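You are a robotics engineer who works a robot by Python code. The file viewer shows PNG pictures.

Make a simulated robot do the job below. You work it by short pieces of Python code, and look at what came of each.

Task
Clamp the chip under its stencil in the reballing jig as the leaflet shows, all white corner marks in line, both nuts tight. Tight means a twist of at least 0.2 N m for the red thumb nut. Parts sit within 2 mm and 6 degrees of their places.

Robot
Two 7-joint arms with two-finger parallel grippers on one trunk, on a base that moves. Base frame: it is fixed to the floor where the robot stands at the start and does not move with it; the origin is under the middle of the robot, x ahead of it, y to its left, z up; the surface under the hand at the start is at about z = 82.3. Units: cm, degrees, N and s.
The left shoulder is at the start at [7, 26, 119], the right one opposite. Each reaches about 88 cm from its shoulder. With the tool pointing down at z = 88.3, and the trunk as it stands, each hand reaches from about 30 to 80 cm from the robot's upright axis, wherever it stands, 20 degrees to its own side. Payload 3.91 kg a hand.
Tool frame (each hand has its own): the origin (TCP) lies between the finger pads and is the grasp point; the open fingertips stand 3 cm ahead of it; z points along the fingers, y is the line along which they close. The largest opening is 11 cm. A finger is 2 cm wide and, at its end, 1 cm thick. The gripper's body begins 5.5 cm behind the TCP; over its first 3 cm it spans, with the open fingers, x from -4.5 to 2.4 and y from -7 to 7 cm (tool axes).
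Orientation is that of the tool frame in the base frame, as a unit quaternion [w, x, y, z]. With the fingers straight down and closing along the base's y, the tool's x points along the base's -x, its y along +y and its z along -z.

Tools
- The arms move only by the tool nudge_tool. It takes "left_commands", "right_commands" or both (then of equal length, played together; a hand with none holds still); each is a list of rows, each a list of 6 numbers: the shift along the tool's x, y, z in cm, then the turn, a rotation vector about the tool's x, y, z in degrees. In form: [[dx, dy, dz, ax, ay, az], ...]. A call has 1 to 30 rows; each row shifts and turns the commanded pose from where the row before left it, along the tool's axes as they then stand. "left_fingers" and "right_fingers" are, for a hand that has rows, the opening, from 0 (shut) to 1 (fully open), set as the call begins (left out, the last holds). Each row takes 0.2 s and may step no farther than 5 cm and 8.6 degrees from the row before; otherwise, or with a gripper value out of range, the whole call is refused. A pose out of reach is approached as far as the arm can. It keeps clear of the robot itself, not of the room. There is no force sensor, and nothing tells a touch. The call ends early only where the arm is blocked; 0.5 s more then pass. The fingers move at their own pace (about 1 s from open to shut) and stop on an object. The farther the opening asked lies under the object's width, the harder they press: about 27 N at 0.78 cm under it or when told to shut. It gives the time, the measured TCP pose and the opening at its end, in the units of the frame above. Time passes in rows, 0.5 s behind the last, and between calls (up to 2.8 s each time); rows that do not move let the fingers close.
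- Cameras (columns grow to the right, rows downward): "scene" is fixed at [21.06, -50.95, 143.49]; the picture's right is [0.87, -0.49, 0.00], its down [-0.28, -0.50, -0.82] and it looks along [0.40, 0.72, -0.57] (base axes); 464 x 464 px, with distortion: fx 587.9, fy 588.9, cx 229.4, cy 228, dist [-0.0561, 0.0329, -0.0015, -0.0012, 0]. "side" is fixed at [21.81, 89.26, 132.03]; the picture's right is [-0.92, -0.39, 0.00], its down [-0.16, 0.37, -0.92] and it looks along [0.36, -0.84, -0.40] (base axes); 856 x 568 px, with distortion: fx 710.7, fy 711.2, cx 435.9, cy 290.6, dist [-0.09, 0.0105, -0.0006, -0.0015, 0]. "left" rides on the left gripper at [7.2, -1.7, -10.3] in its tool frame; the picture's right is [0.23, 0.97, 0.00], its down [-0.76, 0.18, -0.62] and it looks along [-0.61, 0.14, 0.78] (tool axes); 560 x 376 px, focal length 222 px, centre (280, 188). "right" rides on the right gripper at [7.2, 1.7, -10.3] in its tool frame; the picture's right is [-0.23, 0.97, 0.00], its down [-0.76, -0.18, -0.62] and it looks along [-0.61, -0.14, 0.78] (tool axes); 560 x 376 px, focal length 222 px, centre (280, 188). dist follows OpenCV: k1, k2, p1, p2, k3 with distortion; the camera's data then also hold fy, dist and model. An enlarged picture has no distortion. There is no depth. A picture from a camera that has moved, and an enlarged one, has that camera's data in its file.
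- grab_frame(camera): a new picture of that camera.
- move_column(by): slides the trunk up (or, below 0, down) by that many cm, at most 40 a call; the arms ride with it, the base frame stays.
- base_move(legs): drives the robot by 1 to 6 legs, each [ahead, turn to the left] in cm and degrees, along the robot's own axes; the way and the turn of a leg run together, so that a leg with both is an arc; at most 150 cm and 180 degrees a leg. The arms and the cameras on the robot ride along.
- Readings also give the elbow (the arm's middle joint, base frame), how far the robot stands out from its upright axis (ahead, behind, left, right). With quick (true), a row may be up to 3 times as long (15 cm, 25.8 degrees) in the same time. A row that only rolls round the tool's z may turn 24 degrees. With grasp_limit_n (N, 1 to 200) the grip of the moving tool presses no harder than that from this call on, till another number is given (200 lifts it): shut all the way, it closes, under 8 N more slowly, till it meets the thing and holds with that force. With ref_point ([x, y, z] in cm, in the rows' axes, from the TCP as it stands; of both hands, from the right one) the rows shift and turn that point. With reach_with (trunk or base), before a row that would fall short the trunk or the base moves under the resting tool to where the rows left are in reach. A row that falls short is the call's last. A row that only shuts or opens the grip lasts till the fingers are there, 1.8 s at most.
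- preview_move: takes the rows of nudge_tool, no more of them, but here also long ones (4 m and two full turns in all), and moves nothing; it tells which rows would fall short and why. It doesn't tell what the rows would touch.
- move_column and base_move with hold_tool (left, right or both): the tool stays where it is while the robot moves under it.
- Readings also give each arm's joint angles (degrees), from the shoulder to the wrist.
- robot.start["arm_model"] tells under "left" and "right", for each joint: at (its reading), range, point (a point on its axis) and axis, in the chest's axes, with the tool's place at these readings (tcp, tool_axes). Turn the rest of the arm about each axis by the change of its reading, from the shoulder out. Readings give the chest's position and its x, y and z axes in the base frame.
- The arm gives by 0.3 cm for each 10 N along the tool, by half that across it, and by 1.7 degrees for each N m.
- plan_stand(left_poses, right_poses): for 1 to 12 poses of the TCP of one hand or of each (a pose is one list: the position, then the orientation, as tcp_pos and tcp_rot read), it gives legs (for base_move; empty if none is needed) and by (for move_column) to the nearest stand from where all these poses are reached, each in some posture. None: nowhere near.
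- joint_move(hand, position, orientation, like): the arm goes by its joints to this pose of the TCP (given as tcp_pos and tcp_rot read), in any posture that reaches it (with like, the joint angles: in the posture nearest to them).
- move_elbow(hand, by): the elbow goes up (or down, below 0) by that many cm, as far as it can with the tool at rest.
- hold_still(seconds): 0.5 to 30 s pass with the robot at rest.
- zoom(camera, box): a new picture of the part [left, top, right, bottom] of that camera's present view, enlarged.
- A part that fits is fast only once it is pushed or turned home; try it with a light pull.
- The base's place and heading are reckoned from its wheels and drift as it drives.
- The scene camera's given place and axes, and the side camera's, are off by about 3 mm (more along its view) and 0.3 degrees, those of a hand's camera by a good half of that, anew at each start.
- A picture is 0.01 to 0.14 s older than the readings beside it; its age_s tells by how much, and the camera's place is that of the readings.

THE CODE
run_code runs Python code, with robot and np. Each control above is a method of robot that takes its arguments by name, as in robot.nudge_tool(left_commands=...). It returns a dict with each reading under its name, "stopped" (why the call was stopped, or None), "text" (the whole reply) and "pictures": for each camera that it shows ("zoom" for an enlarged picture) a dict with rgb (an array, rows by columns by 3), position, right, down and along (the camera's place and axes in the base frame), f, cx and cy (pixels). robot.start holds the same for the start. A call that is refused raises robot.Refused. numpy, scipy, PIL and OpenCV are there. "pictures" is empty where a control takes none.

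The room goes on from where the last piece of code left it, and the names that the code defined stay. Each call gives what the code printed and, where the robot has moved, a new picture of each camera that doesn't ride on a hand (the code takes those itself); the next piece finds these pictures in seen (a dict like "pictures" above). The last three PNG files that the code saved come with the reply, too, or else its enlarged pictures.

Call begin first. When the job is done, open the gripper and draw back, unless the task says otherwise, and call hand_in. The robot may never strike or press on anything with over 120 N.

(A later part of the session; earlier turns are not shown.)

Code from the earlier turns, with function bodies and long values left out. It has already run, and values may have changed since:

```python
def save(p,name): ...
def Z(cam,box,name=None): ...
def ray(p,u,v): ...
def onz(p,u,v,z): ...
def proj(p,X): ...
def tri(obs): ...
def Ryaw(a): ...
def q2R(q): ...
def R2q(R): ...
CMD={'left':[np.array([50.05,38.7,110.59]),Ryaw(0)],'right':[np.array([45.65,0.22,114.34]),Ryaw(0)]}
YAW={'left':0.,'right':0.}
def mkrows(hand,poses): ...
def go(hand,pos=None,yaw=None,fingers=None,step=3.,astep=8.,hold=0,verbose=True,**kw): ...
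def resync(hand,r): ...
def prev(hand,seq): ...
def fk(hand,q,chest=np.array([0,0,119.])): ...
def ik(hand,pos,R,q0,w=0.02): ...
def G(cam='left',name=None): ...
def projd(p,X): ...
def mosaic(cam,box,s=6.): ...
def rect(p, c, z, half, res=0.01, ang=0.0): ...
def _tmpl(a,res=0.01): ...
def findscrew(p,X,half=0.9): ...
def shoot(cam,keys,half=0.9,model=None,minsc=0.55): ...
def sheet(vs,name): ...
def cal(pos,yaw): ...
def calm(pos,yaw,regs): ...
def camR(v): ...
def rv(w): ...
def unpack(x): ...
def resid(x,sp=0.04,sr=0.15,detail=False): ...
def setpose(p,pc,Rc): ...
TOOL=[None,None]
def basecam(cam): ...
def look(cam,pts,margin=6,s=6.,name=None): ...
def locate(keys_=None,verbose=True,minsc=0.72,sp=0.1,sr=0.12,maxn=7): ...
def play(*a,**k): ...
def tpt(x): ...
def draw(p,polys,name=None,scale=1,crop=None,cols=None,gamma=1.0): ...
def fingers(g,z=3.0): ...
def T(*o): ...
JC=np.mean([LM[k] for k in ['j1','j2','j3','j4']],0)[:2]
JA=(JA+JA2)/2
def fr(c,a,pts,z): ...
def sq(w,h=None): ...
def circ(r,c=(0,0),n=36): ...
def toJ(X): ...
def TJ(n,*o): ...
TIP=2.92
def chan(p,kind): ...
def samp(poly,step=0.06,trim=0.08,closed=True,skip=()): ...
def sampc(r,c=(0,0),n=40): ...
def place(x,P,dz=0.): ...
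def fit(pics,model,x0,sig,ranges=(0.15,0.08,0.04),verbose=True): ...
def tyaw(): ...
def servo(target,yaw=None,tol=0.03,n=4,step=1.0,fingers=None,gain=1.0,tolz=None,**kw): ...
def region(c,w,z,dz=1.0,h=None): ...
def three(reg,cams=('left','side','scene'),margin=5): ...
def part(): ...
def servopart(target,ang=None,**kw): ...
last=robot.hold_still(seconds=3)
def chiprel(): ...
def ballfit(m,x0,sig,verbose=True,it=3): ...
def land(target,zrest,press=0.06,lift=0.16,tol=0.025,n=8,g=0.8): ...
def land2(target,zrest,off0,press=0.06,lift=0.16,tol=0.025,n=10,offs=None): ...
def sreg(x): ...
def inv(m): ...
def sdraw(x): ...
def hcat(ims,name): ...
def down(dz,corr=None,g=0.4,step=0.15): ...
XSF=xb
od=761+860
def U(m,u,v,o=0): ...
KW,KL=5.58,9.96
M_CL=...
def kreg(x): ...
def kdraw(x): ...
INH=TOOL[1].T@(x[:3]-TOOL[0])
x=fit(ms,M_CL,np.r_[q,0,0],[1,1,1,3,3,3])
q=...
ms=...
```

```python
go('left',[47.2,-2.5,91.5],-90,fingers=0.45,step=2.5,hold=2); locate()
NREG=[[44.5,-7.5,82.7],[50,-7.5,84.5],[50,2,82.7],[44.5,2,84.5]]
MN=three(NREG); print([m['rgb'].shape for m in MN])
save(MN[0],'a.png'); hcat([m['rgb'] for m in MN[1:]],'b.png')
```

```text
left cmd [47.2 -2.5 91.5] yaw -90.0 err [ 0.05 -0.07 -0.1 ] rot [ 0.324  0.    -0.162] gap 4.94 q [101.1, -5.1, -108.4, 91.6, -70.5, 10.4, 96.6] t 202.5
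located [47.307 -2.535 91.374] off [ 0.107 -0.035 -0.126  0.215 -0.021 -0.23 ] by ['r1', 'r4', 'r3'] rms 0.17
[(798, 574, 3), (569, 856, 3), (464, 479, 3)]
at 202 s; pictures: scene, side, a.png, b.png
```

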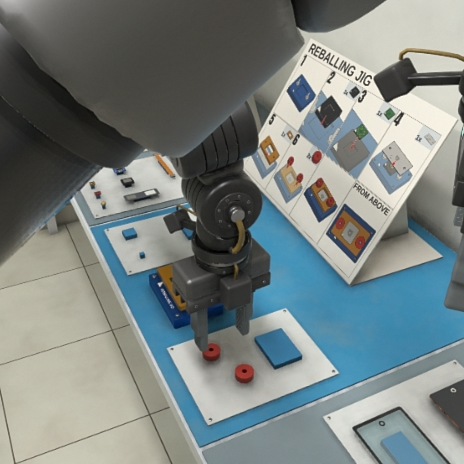

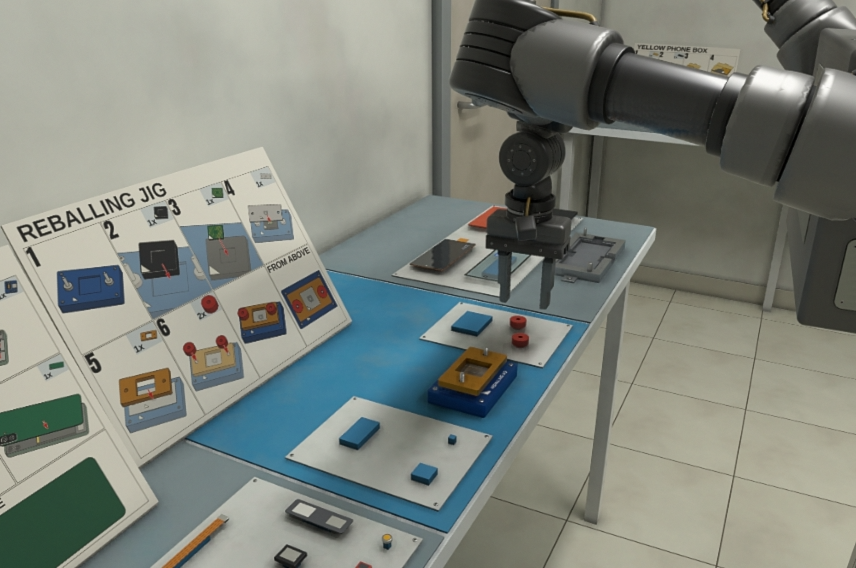

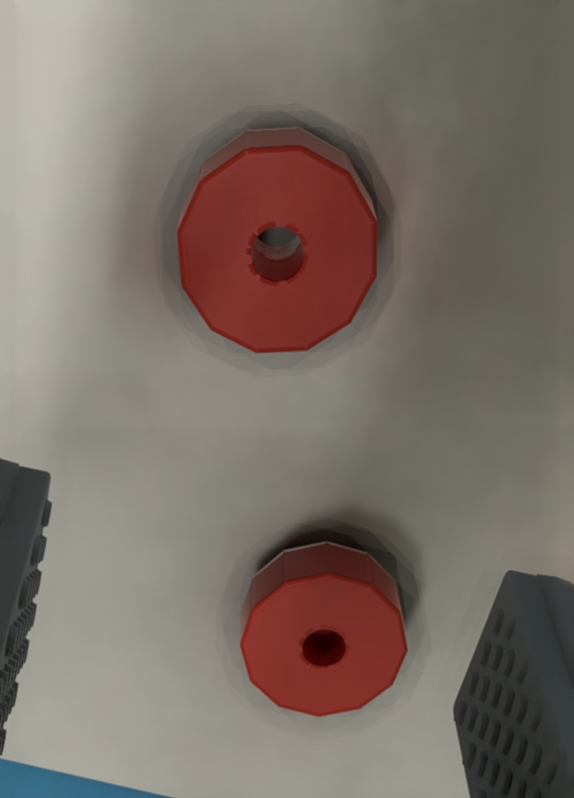

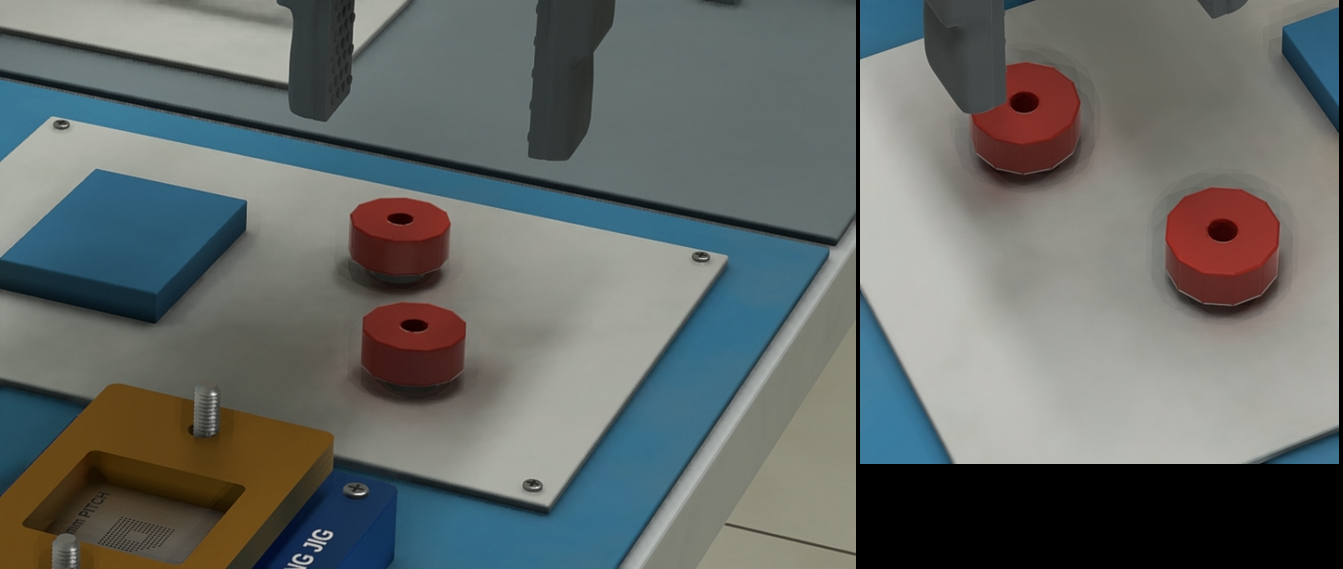

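```python
a,c,d=MN
n1=T((a,277,253),(c,414,325),(d,1024-od+761,102)) if False else T((a,277,253),(c,414,325),(d,1024-860,102))
n2=T((a,324,648),(c,400,218),(d,1222-860,230))
hcat([rect(m,n,n[2],1.6,0.007)[0] for n in(n1,n2) for m in (a,d)],'a.png')
def dodec(af): return circ(af/2/np.cos(np.pi/12),n=12)@rv([0,0,15])[:2,:2].T
hcat([draw(c,[place(np.r_[n,0],circ(1.3)),place(np.r_[n,0],circ(1.3),-1.2),place(np.r_[n,0],circ(0.95),n[2]*0+82.71-n[2])],scale=4,gamma=0.6,crop=np.r_[place(np.r_[n,0],circ(1.4)),place(np.r_[n,0],circ(1.4),-1.8)]) for n in(n1,n2)],'b.png')
```

```text
[46.915 -0.037 84.212] [0.006 0.005 0.004]
[48.99  -5.571 84.225] [0.016 0.004 0.013]
at 202 s; pictures: a.png, b.png
```

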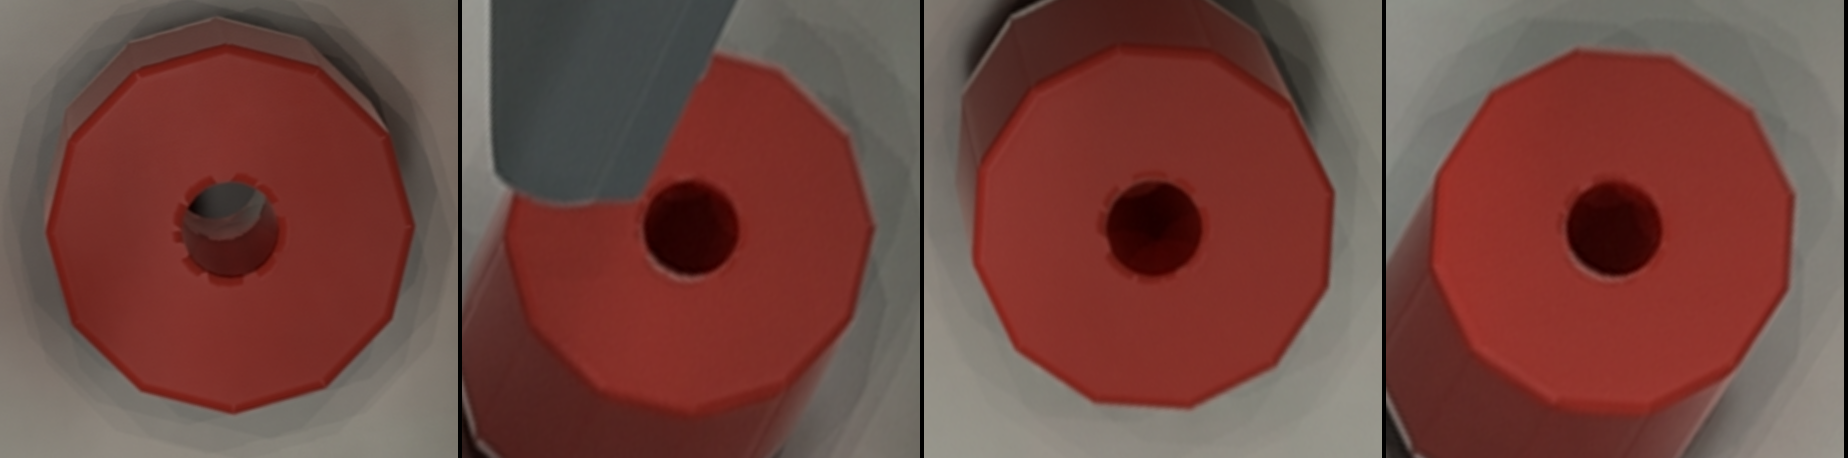

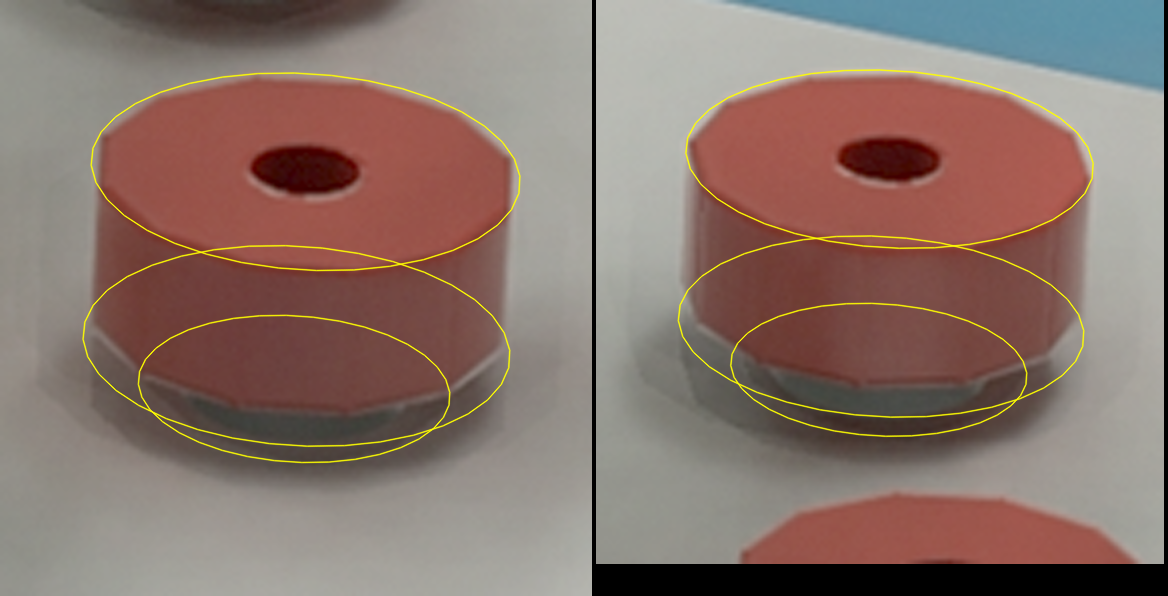

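```python
AF=2.49
def nutmodel(): return [(*samp(dodec(AF),0.05,0.1),0,'red',1,3),(*sampc(0.335),0,'r',-1,2)]
M_NUT=nutmodel()
def nreg(x): return np.r_[place(x[:4],circ(1.45,n=8)),place(x[:4],circ(1.45,n=8),-1.5)]
def ndraw(x): return [place(x,dodec(AF)),place(x,circ(0.335)),place(x,dodec(AF),-1.0)]
XN1=fit(MN,M_NUT,np.r_[n1,16],[1,1,0.02,5],ranges=(0.08,0.05,0.03)); XN2=fit(MN,M_NUT,np.r_[n2,-3.5],[1,1,0.02,5],ranges=(0.08,0.05,0.03))
def grabnut(XN,yaw,force=14):
    go('left',[XN[0],XN[1],88.3],yaw,fingers=0.36,step=1.5,hold=1); locate()
    servo([XN[0],XN[1],XN[2]-1.05+TIP],yaw,tol=0.05,n=4,step=0.5,gain=0.5,tolz=0.08)
    m=look('left',nreg(XN),3); x=fit([m],M_NUT,XN,[1,1,0.02,3]); 
    assert np.abs(x[:2]-XN[:2]).max()<0.15
    go('left',fingers=0.0,hold=6,grasp_limit_n=force)
    go('left',[None,None,CMD['left'][0][2]+1.0],step=0.25,hold=1); locate()
    q=np.r_[tpt([0,0,TIP-1.05]),tyaw()+90]; ms=three(nreg(q)); x=fit(ms,M_NUT,q,[1,1,0.1,3]); print('in tool',TOOL[1].T@(x[:3]-TOOL[0]),x[3]-tyaw())
    hcat([draw(m,ndraw(x),scale=1,gamma=0.8) for m in ms],'a.png')
go('left',[XN1[0],XN1[1],91],XN1[3]-90,verbose=False)
grabnut(XN1,XN1[3]-90)
```

```text
fit [46.921 -0.044 84.2   15.913] pts:median px ['147:0.52', '148:0.30', '123:0.56']
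fit [48.991 -5.568 84.208 -3.704] pts:median px ['148:0.57', '148:0.42', '148:0.40']
left cmd [46.921 -0.044 88.3  ] yaw -74.1 err [-0.221 -0.016 -0.01 ] rot [0.    0.    0.187] gap 4.01 q [98.9, -2.0, -111.7, 95.6, -67.2, 6.7, 113.3] t 204.2
located [46.825 -0.072 88.238] off [-0.097 -0.028 -0.062  0.127 -0.018  0.056] by ['r1', 'j3', 'r2', 'r4'] rms 0.10
located [46.993 -0.049 86.125] off [-0.025 -0.032 -0.008  0.008  0.001  0.116] by ['r1', 'j3', 'r4'] rms 0.03
located [47.007 -0.044 86.136] off [ 0.025 -0.029  0.031  0.03  -0.01   0.151] by ['r1', 'j3', 'r4'] rms 0.05
located [46.961 -0.007 86.104] off [ 0.022  0.008  0.031  0.043 -0.021 -0.305] by ['r1', 'j3', 'r4'] rms 0.04
located [46.977 -0.027 86.078] off [ 0.058  0.006  0.022  0.034  0.012 -0.013] by ['r1', 'j3', 'r4'] rms 0.03
servo left error [-0.056 -0.017 -0.008] yaw -74.00664093313743
fit [46.867  0.054 84.363 16.512] pts:median px ['148:0.69']
left cmd [46.919 -0.034 86.056] yaw -74.0 err [ 0.031  0.024 -0.056] rot [0.    0.    0.094] gap 2.44 q [96.8, -2.7, -114.2, 93.9, -65.1, 5.1, 112.3] t 210.5
left cmd [46.919 -0.034 87.056] yaw -74.0 err [ 0.001 -0.016 -0.076] rot [0.    0.    0.002] gap 2.44 q [97.8, -2.5, -113.3, 94.6, -65.9, 5.9, 112.8] t 211.7
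located [46.901 -0.089 87.022] off [-0.018 -0.055 -0.034  0.153 -0.022 -0.018] by ['r1', 'j3', 'r2', 'r4'] rms 0.12
fit [46.933 -0.137 85.168 15.662] pts:median px ['85:0.14', '122:0.51', '98:0.60']
in tool [-0.059  0.015  1.854] 89.67335827128426
at 212 s; pictures: scene, side, a.png
```

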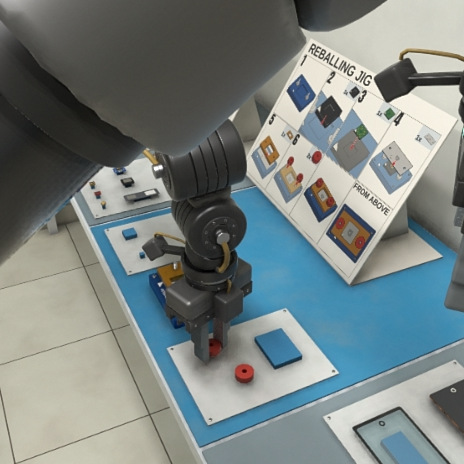

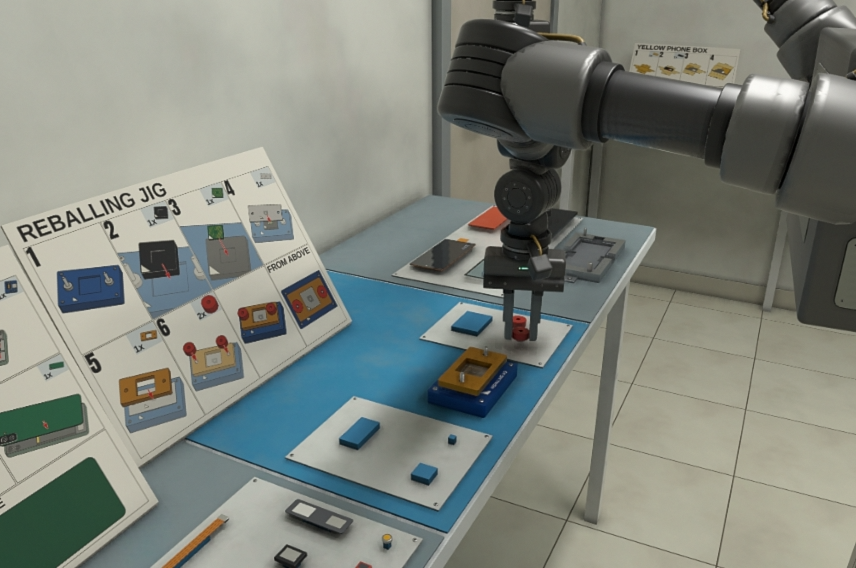

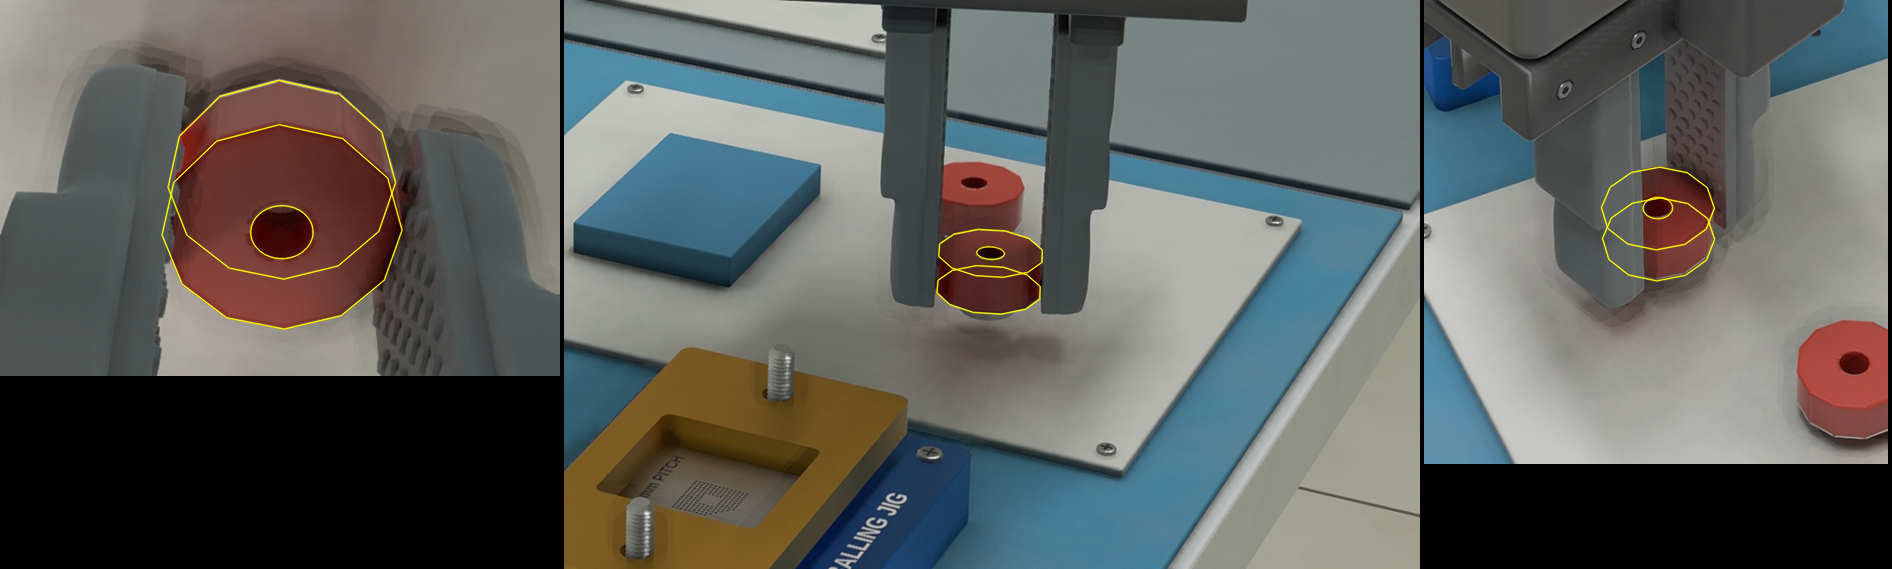

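```python
SL_=fr(JC,JA,[(0,3.79)],0)[0][:2]; SR_=fr(JC,JA,[(0,-3.79)],0)[0][:2]; print(SL_,SR_)
go('left',[None,None,91.6],step=1.2,verbose=False)
go('left',[SL_[0],SL_[1],91.6],-30,step=2,hold=1)
go('left',[SL_[0],SL_[1],90.6],step=0.5,hold=2); locate()
def nutmeas(q=None,cams=('left','side','scene'),name='a.png',tilt=False,sz=0.2):
    global ms
    if q is None: q=part()
    ms=three(np.r_[nreg(q),[[q[0],q[1],85.6]]],cams)
    x=fit(ms,M_NUT,np.r_[q[:4],0,0] if tilt else q,[1,1,sz,3]+([3,3] if tilt else []),ranges=(0.12,0.08,0.04))
    if name: hcat([draw(m,ndraw(x)[:2],scale=2 if m['cam']!='left' else 1.2,gamma=0.8,crop=np.r_[nreg(x),place(x[:4],circ(2,n=8),-2.2)]) for m in ms],name)
    return x
INH=np.array([-0.059,0.015,1.854]); INA=90
x=nutmeas(); INH=TOOL[1].T@(x[:3]-TOOL[0]); INA=x[3]-tyaw(); print(INH,INA,x[:2]-SL_)
```

```text
[49.404 16.952] [48.961  9.385]
left cmd [49.404 16.952 91.6  ] yaw -30.0 err [-0.004 -0.032  0.02 ] rot [ 0.03   0.111 -0.269] gap 2.44 q [102.0, 23.3, -110.8, 107.9, -71.5, 5.6, 143.4] t 215.3
left cmd [49.404 16.952 90.6  ] yaw -30.0 err [-0.104 -0.042 -0.01 ] rot [ 0.     0.    -0.269] gap 2.44 q [100.7, 23.1, -111.2, 107.4, -71.0, 4.5, 142.9] t 216.2
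located [49.356 16.936 90.606] off [-0.048 -0.016  0.006  0.091  0.178 -0.295] by ['j1', 'l2', 'j2', 'r1', 'l3', 'l4'] rms 0.35
fit [49.397 16.926 88.775 59.579] pts:median px ['94:0.37', '70:0.46', '29:0.35']
[-0.047  0.012  1.83 ] 89.87422511988046 [-0.007 -0.026]
at 216 s; pictures: scene, side, a.png
```

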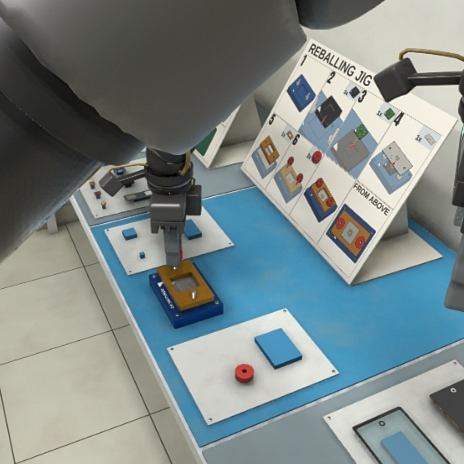

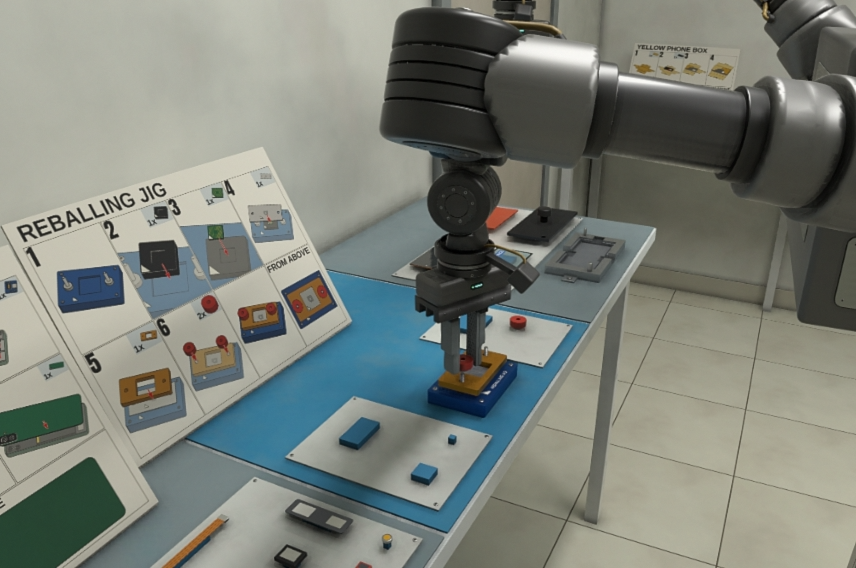

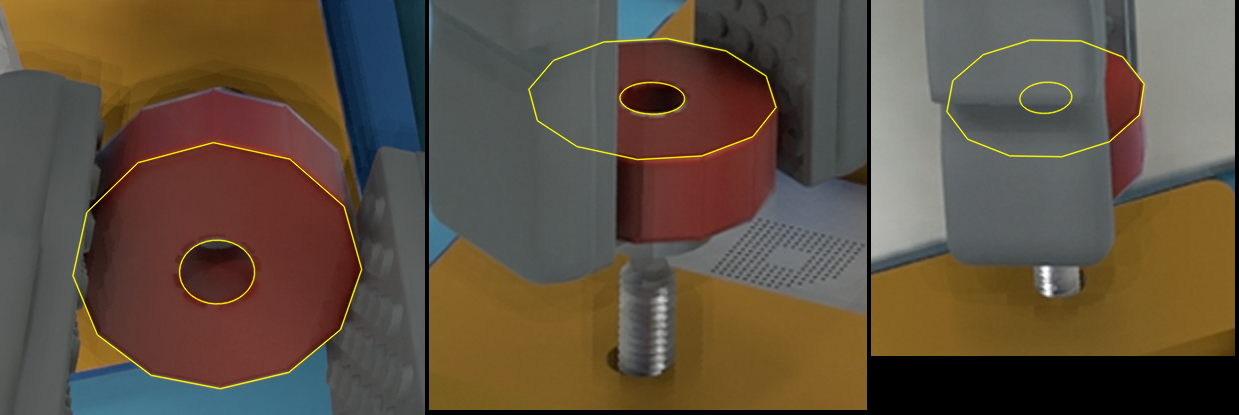

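```python
def ndown(dz,S,g=0.3):
    p=CMD['left'][0].copy(); p[2]-=dz; p[:2]+=g*(S-part()[:2])
    go('left',p,step=0.15,hold=1,verbose=False); d=locate(verbose=False,maxn=5); q=part(); print('cmd z %.3f'%p[2],'nut-stud',q[:2]-S,'top %.3f'%q[2],'off',d); return d
for dz in [0.25]+[0.12]*11:
    d=ndown(dz,SL_)
    if d[2]>0.15: break
x=nutmeas(); print(TOOL[1].T@(x[:3]-TOOL[0]))
```

```text
cmd z 90.350 nut-stud [-0.028 -0.137] top 88.493 off [-0.071 -0.138 -0.027  0.182  0.185 -0.285]
cmd z 90.230 nut-stud [ 0.08  -0.011] top 88.357 off [ 0.029 -0.052 -0.043  0.161  0.184 -0.268]
cmd z 90.110 nut-stud [0.095 0.006] top 88.338 off [ 0.068 -0.038  0.058  0.176  0.19  -0.264]
cmd z 89.990 nut-stud [ 0.072 -0.037] top 88.158 off [ 0.075 -0.08  -0.002  0.186  0.221 -0.247]
cmd z 89.870 nut-stud [ 0.067 -0.041] top 88.086 off [ 0.091 -0.096  0.047  0.177  0.207 -0.267]
cmd z 89.750 nut-stud [ 0.072 -0.038] top 88.056 off [ 0.117 -0.105  0.137  0.185  0.22  -0.261]
cmd z 89.630 nut-stud [ 0.074 -0.034] top 87.946 off [ 0.139 -0.111  0.147  0.168  0.202 -0.272]
cmd z 89.510 nut-stud [-0.01   0.017] top 87.758 off [ 0.077 -0.07   0.079  0.166  0.183 -0.263]
cmd z 89.390 nut-stud [0.037 0.026] top 87.617 off [ 0.122 -0.057  0.058  0.169  0.204 -0.265]
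cmd z 89.270 nut-stud [ 0.012 -0.005] top 87.555 off [ 0.108 -0.079  0.116  0.15   0.201 -0.311]
cmd z 89.150 nut-stud [ 0.01  -0.006] top 87.554 off [ 0.106 -0.082  0.235  0.128  0.097 -0.249]
fit [49.387 16.96  87.517 58.855] pts:median px ['116:0.72', '90:0.71', '23:0.82']
[-0.016  0.01   1.868]
at 223 s; pictures: scene, side, a.png
```

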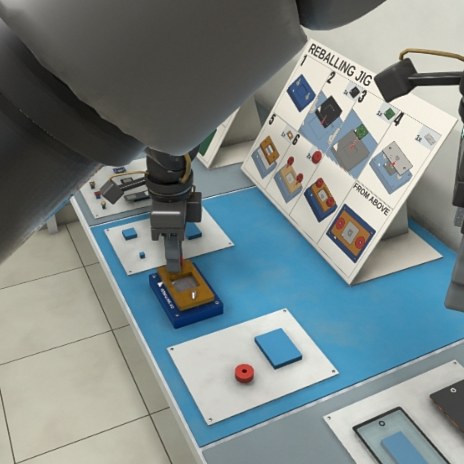

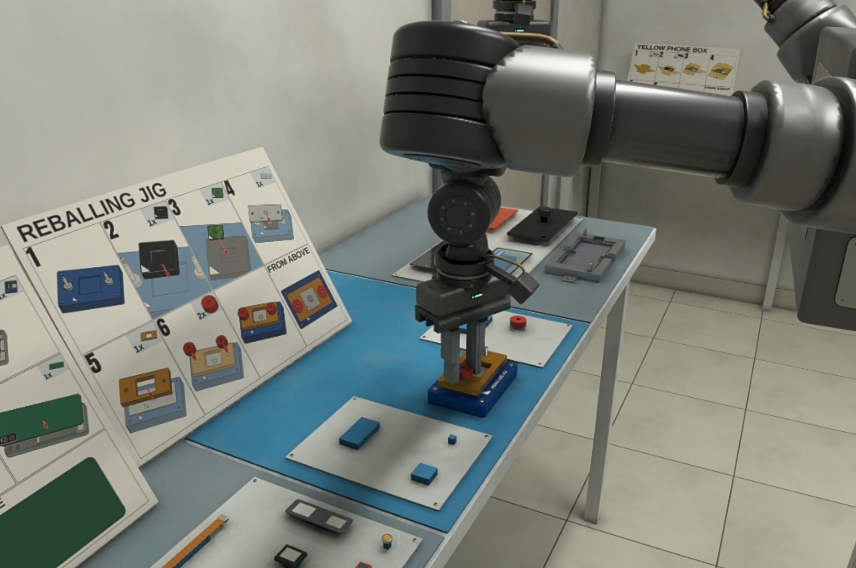

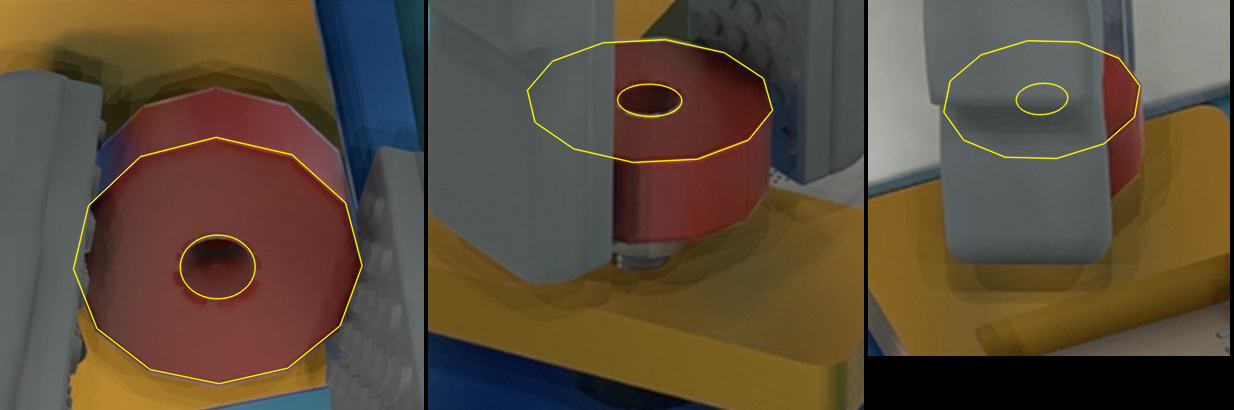

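```python
INH=np.array([-0.02,0.01,1.86])
def turn(da,S,dz=0.,astep=8.,off=(0.02,-0.04),rep=True):
    go('left',[S[0]-off[0],S[1]-off[1],CMD['left'][0][2]+dz],YAW['left']+da,astep=astep,hold=1,verbose=False)
    d=locate(verbose=False,maxn=5); q=part()
    if rep: print('yaw %.1f cmd z %.3f'%(YAW['left'],CMD['left'][0][2]),'nut-stud',q[:2]-S,'top %.3f'%q[2],'off',d,'gap',last['left_finger_gap'],'q7',last['left_joint angles'][6])
    return d
d=turn(0,SL_,dz=0.1)
for i in range(5):
    d=turn(-60,SL_,dz=-0.01)
    if abs(d[5])>0.9: break
x=nutmeas(); print(TOOL[1].T@(x[:3]-TOOL[0]),x[3]-tyaw())
```

```text
yaw -30.0 cmd z 89.250 nut-stud [-0.011  0.005] top 87.524 off [-0.006 -0.039  0.134  0.185  0.211 -0.21 ] gap 2.45 q7 142.3
yaw -90.0 cmd z 89.240 nut-stud [0.004 0.039] top 87.539 off [0.018 0.014 0.159 0.171 0.131 0.018] gap 2.44 q7 84.1
yaw -150.0 cmd z 89.230 nut-stud [0.006 0.01 ] top 87.485 off [ 0.034 -0.018  0.115  0.191 -0.15  -0.038] gap 2.42 q7 25.2
yaw -210.0 cmd z 89.220 nut-stud [-0.004 -0.002] top 87.442 off [ 0.038 -0.047  0.082  0.108 -0.036 -0.071] gap 2.35 q7 -34.2
yaw -270.0 cmd z 89.210 nut-stud [0.002 0.002] top 87.427 off [ 0.034 -0.056  0.077 -0.065  0.063 -0.153] gap 2.34 q7 -94.0
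yaw -330.0 cmd z 89.200 nut-stud [ 0.001 -0.004] top 87.417 off [ 0.014 -0.06   0.077 -0.073  0.178 -0.014] gap 2.34 q7 -153.3
fit [  49.394   16.949   87.447 -242.344] pts:median px ['120:0.92', '24:0.28', '107:0.42']
[-0.011  0.016  1.83 ] 87.67006440272635
at 234 s; pictures: scene, side, a.png
```

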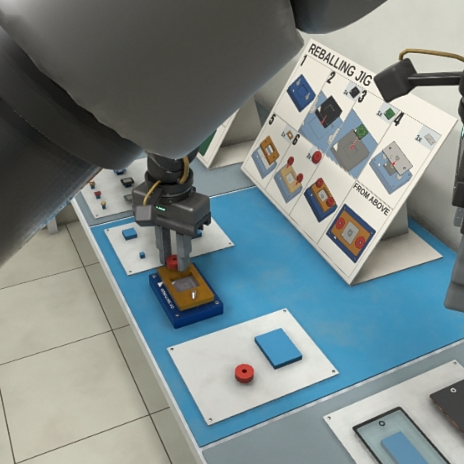

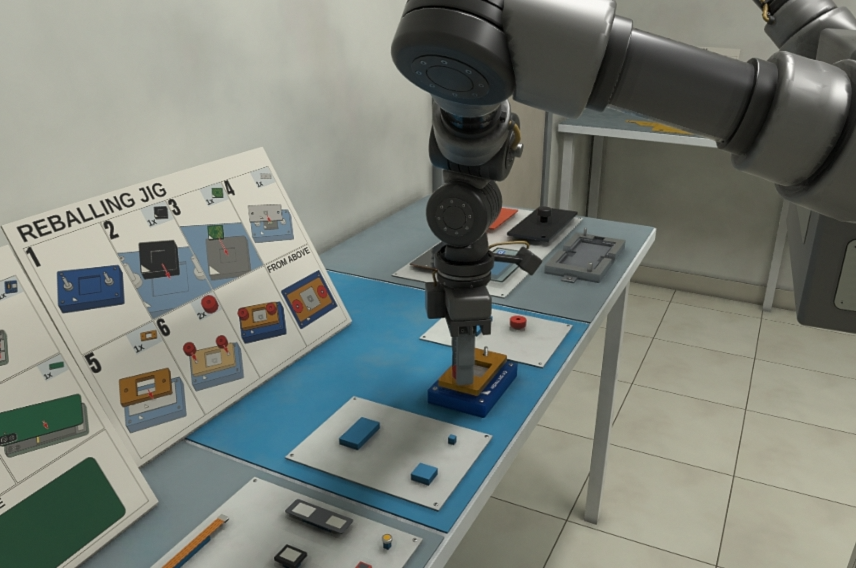

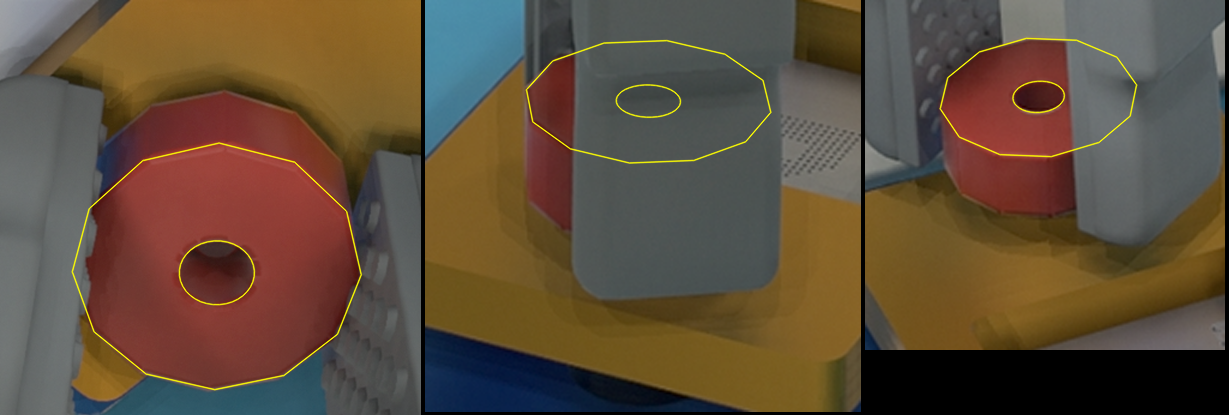

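```python
def rewind(S,q,yaw=-60.):
    go('left',[S[0],S[1],CMD['left'][0][2]],fingers=0.35,hold=3,verbose=False)
    go('left',[S[0],S[1],q[2]+1.87],verbose=False)
    go('left',yaw=yaw,astep=20,hold=1,verbose=False); locate(verbose=False,maxn=5)
    q=q.copy(); q[:2]=S
    best=None
    ms_=three(np.r_[nreg(q),[[q[0],q[1],85.6]]])
    x=fit(ms_,M_NUT,q,[1,1,0.2,10],ranges=(0.12,0.08,0.04)); x=fit(ms_,M_NUT,x,[1,1,0.2,10],ranges=(0.08,0.04),verbose=False)
    hcat([draw(m,ndraw(x)[:2],scale=2 if m['cam']!='left' else 1.2,gamma=0.8,crop=np.r_[nreg(x),place(x[:4],circ(2,n=8),-2.2)]) for m in ms_],'a.png')
    print('nut-stud',x[:2]-S,'top %.3f'%x[2],'angle mod 30: %.1f'%(x[3]%30))
    return x
xn=rewind(SL_,x)
```

```text
fit [  49.402   16.945   87.427 -245.217] pts:median px ['126:0.65', '127:0.69', '107:0.69']
nut-stud [-0.003 -0.006] top 87.428 angle mod 30: 24.6
at 239 s; pictures: scene, side, a.png
```

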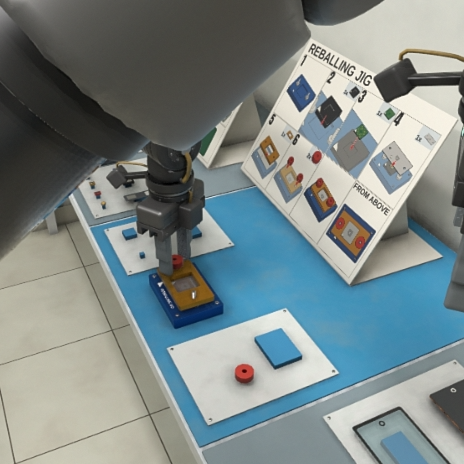

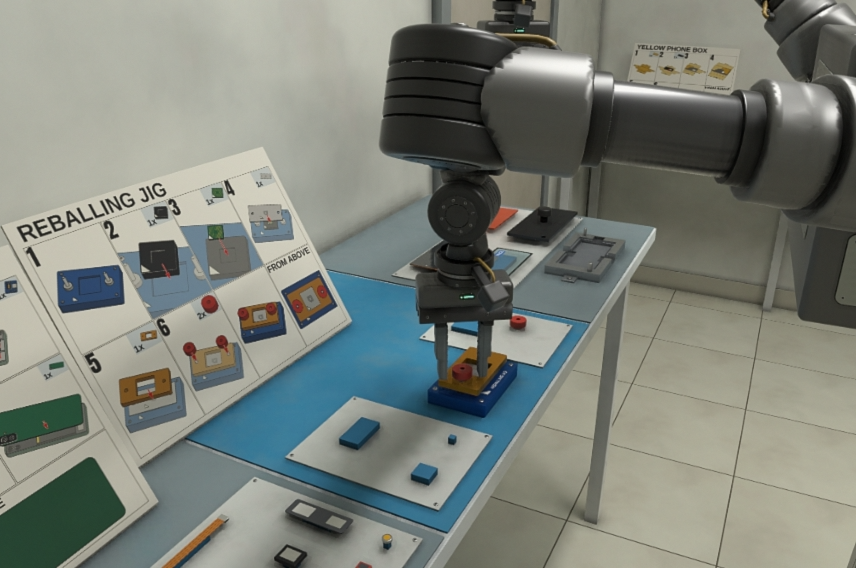

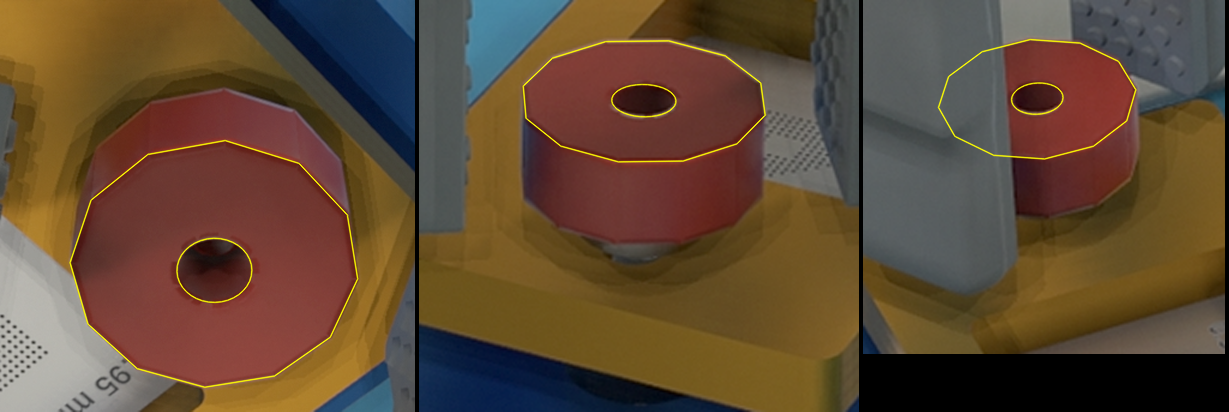

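```python
def stroke(S,xn,force=14,ystart=-22.,total=300,chunk=100,pitch=0.1,lim=0.9):
    y0=ystart-((ystart-(xn[3]-90))%30)
    go('left',[S[0],S[1]+0.03,xn[2]+1.87],y0,astep=12,hold=1,verbose=False)
    go('left',fingers=0.0,hold=5,grasp_limit_n=force,verbose=False)
    d=turn(0,S); done=0
    while done<total:
        d=turn(-chunk,S,dz=-pitch*chunk/360); done+=chunk
        if abs(d[5])>lim or last['left_finger_gap']>2.52: print('resistance'); break
    q=np.r_[S,xn[2]-pitch*done/360,tyaw()+90-2]
    return q
q=stroke(SL_,xn); xn=rewind(SL_,q)
if xn[2]>87.29:
    q=stroke(SL_,xn); xn=rewind(SL_,q)
```

```text
yaw -35.4 cmd z 89.298 nut-stud [ 0.068 -0.049] top 87.474 off [ 0.067 -0.097  0.036  0.354  0.032 -0.149] gap 2.54 q7 137.4
yaw -135.4 cmd z 89.270 nut-stud [-0.056 -0.057] top 87.455 off [-0.028 -0.078  0.045  0.069  0.015 -0.145] gap 2.54 q7 39.3
resistance
fit [ 49.396  16.949  87.399 -43.757] pts:median px ['124:0.86', '125:0.86', '107:0.70']
nut-stud [-0.008 -0.005] top 87.399 angle mod 30: 16.6
yaw -43.4 cmd z 89.269 nut-stud [ 0.039 -0.035] top 87.523 off [ 0.042 -0.072  0.114  0.12   0.134 -0.165] gap 2.52 q7 129.3
yaw -143.4 cmd z 89.241 nut-stud [-0.04  -0.031] top 87.500 off [-0.011 -0.054  0.118  0.105 -0.042 -0.057] gap 2.52 q7 31.4
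yaw -243.4 cmd z 89.214 nut-stud [-0.023  0.042] top 87.459 off [ 0.017 -0.014  0.106  0.092  0.086 -0.003] gap 2.52 q7 -67.4
yaw -343.4 cmd z 89.186 nut-stud [0.045 0.015] top 87.437 off [ 0.052 -0.042  0.111  0.05   0.108  0.195] gap 2.52 q7 -166.5
fit [  49.392   16.958   87.321 -253.791] pts:median px ['135:1.20', '130:0.87', '105:0.61']
nut-stud [-0.011  0.005] top 87.322 angle mod 30: 16.4
at 268 s; pictures: scene, side, a.png
```

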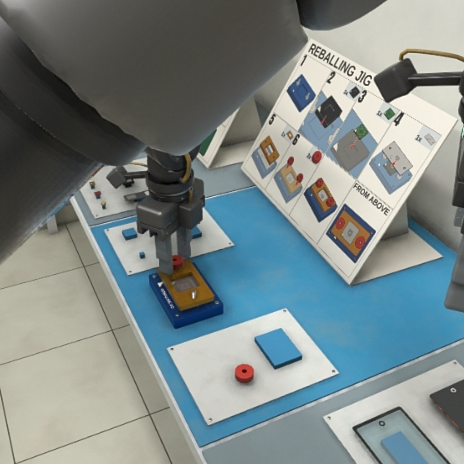

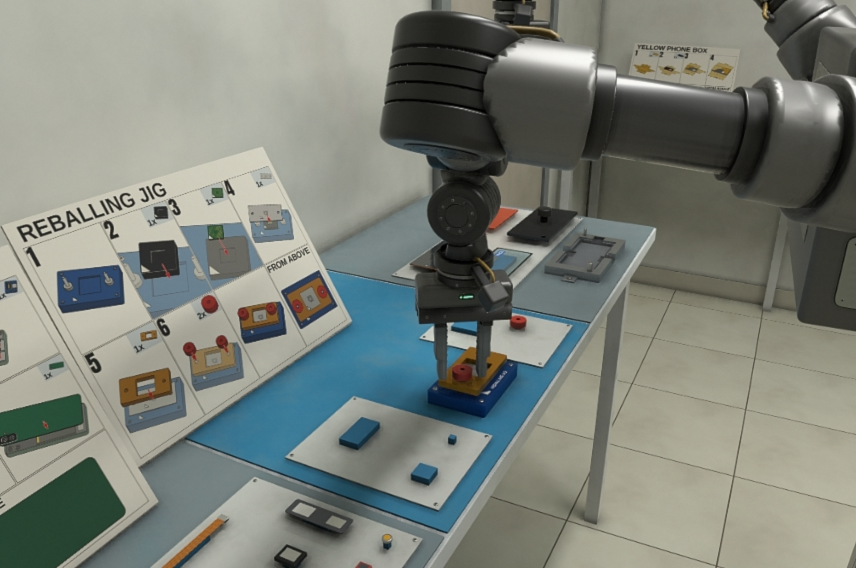

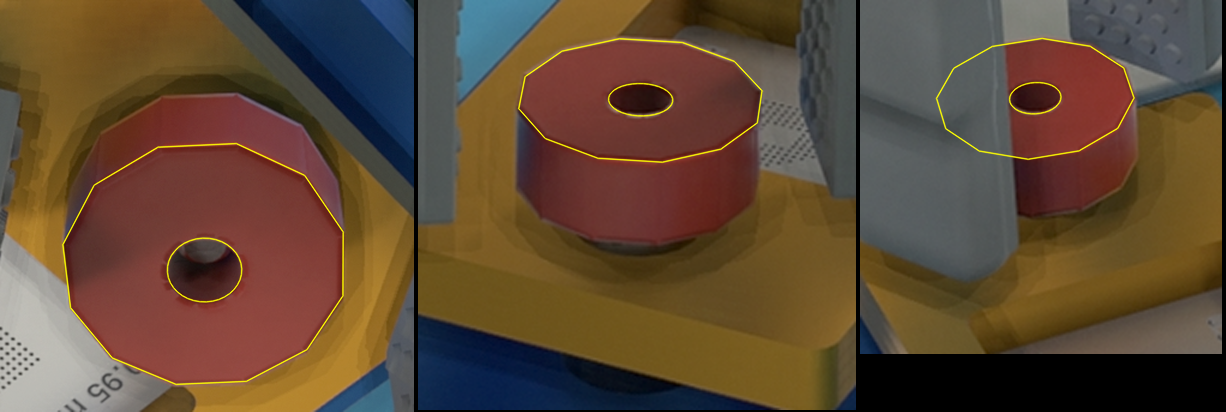

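```python
def stroke(S,xn,force=14,ystart=-14.,total=300,chunk=100,pitch=0.1,lim=0.75):
    y0=ystart-((ystart-(xn[3]-90))%30)
    go('left',[S[0],S[1]+0.03,xn[2]+1.87],y0,astep=12,hold=1,verbose=False)
    go('left',fingers=0.0,hold=5,grasp_limit_n=force,verbose=False)
    d=turn(0,S); done=0; g0=last['left_finger_gap']
    while done<total:
        d=turn(-chunk,S,dz=-pitch*chunk/360); done+=chunk
        if abs(d[5])>lim or last['left_finger_gap']>g0+0.05: print('resistance'); break
    return np.r_[S,xn[2]-pitch*done/360,tyaw()+90]
q=stroke(SL_,xn,ystart=-12); xn=rewind(SL_,q)
```

```text
yaw -13.6 cmd z 89.192 nut-stud [ 0.059 -0.013] top 87.485 off [ 0.063 -0.062  0.153  0.143  0.198  0.233] gap 2.41 q7 158.9
yaw -113.6 cmd z 89.164 nut-stud [-0.015 -0.047] top 87.473 off [ 0.013 -0.064  0.168 -0.022  0.272 -0.051] gap 2.4 q7 60.9
yaw -213.6 cmd z 89.136 nut-stud [-0.015  0.008] top 87.454 off [ 0.03  -0.035  0.178 -0.007  0.095 -0.039] gap 2.37 q7 -37.6
yaw -313.6 cmd z 89.109 nut-stud [ 0.005 -0.005] top 87.468 off [ 0.02  -0.07   0.219  0.118  0.044 -0.065] gap 2.37 q7 -137.7
fit [  49.396   16.948   87.233 -227.583] pts:median px ['120:0.94', '125:0.78', '106:0.71']
nut-stud [-0.01  -0.003] top 87.232 angle mod 30: 12.1
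at 287 s; pictures: scene, side, a.png
```

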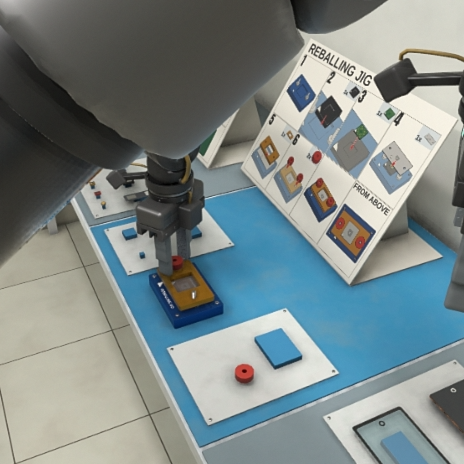

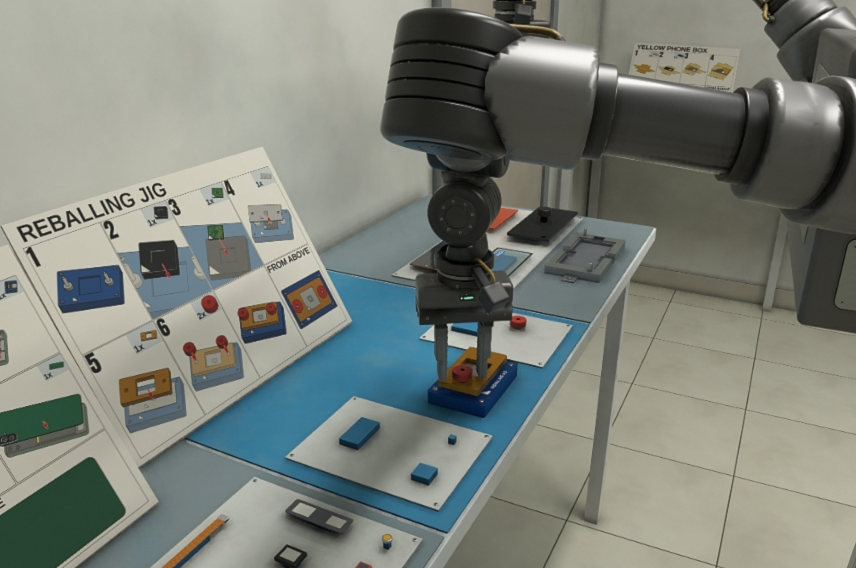

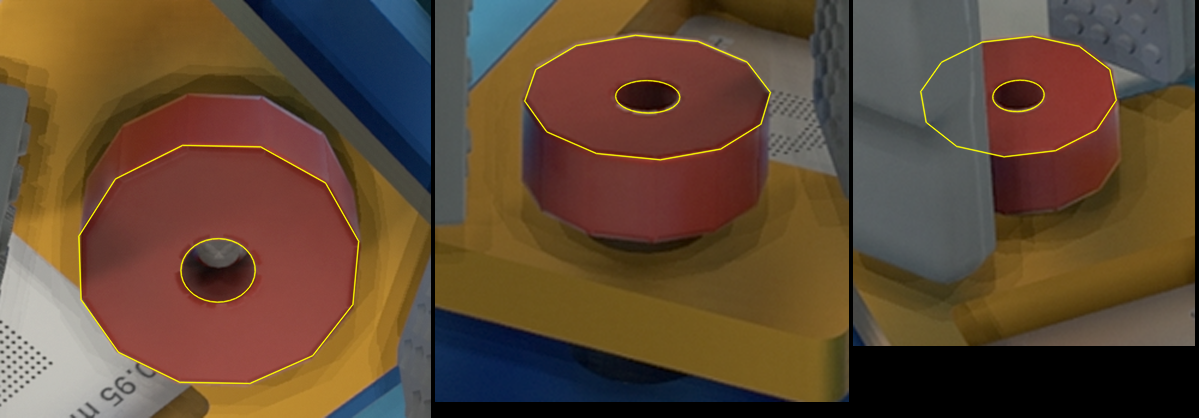

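```python
XNL=xn.copy()
go('left',[None,None,92],step=1,verbose=False)
go('left',[XN2[0],XN2[1],91.5],XN2[3]-90,step=2.5,hold=1); locate()
x=nutmeas(XN2,name=None); print(x-XN2); XN2=np.r_[x[:2],84.205,x[3]]
grabnut(XN2,XN2[3]-90)
```

```text
left cmd [48.991 -5.568 91.5  ] yaw -93.7 err [ 0.259 -0.052  0.25 ] rot [-0.162  0.005  0.302] gap 3.86 q [102.7, -10.5, -111.7, 82.1, -67.8, 15.6, 89.8] t 291.0
located [49.198 -5.735 91.531] off [ 0.207 -0.167  0.031 -0.031 -0.026  0.037] by ['r2'] rms 0.02
fit [48.987 -5.573 84.203 -3.636] pts:median px ['42:0.87', '148:0.43', '148:0.45']
[-0.005 -0.005 -0.006  0.068]
left cmd [48.987 -5.573 88.3  ] yaw -93.6 err [ 0.203 -0.087  0.24 ] rot [-0.084 -0.078  0.234] gap 3.98 q [99.0, -11.1, -113.5, 80.5, -66.3, 12.8, 89.1] t 292.2
located [49.165 -5.748 88.344] off [ 0.178 -0.175  0.044 -0.022 -0.011  0.036] by ['r2'] rms 0.02
located [49.02  -5.691 86.111] off [ 0.211 -0.293  0.081 -0.02   0.001  0.043] by ['r2'] rms 0.02
located [48.978 -5.576 86.088] off [ 0.187 -0.237  0.075 -0.019  0.001  0.04 ] by ['r2'] rms 0.02
servo left error [ 0.008  0.003 -0.013] yaw -93.63580293123292
fit [48.906 -5.628 84.15  -3.615] pts:median px ['139:0.67']
left cmd [48.792 -5.339 86.013] yaw -93.7 err [ 0.238 -0.041  0.227] rot [-0.078  0.084  0.273] gap 2.42 q [96.5, -11.3, -114.7, 79.8, -65.4, 10.8, 88.7] t 296.8
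left cmd [48.792 -5.339 87.013] yaw -93.7 err [ 0.208 -0.071  0.177] rot [-0.078  0.084  0.273] gap 2.42 q [97.8, -11.2, -115.1, 80.7, -64.8, 11.7, 89.5] t 298.0
located [48.98  -5.419 87.239] off [ 0.188 -0.079  0.227  0.081 -0.023  0.196] by ['r2', 'r4', 'r3'] rms 0.12
fit [48.982 -5.569 85.204 -3.138] pts:median px ['86:0.26', '91:0.42', '79:0.49']
in tool [-0.152  0.01   2.036] 90.34237220973475
at 298 s; pictures: scene, side, a.png
```

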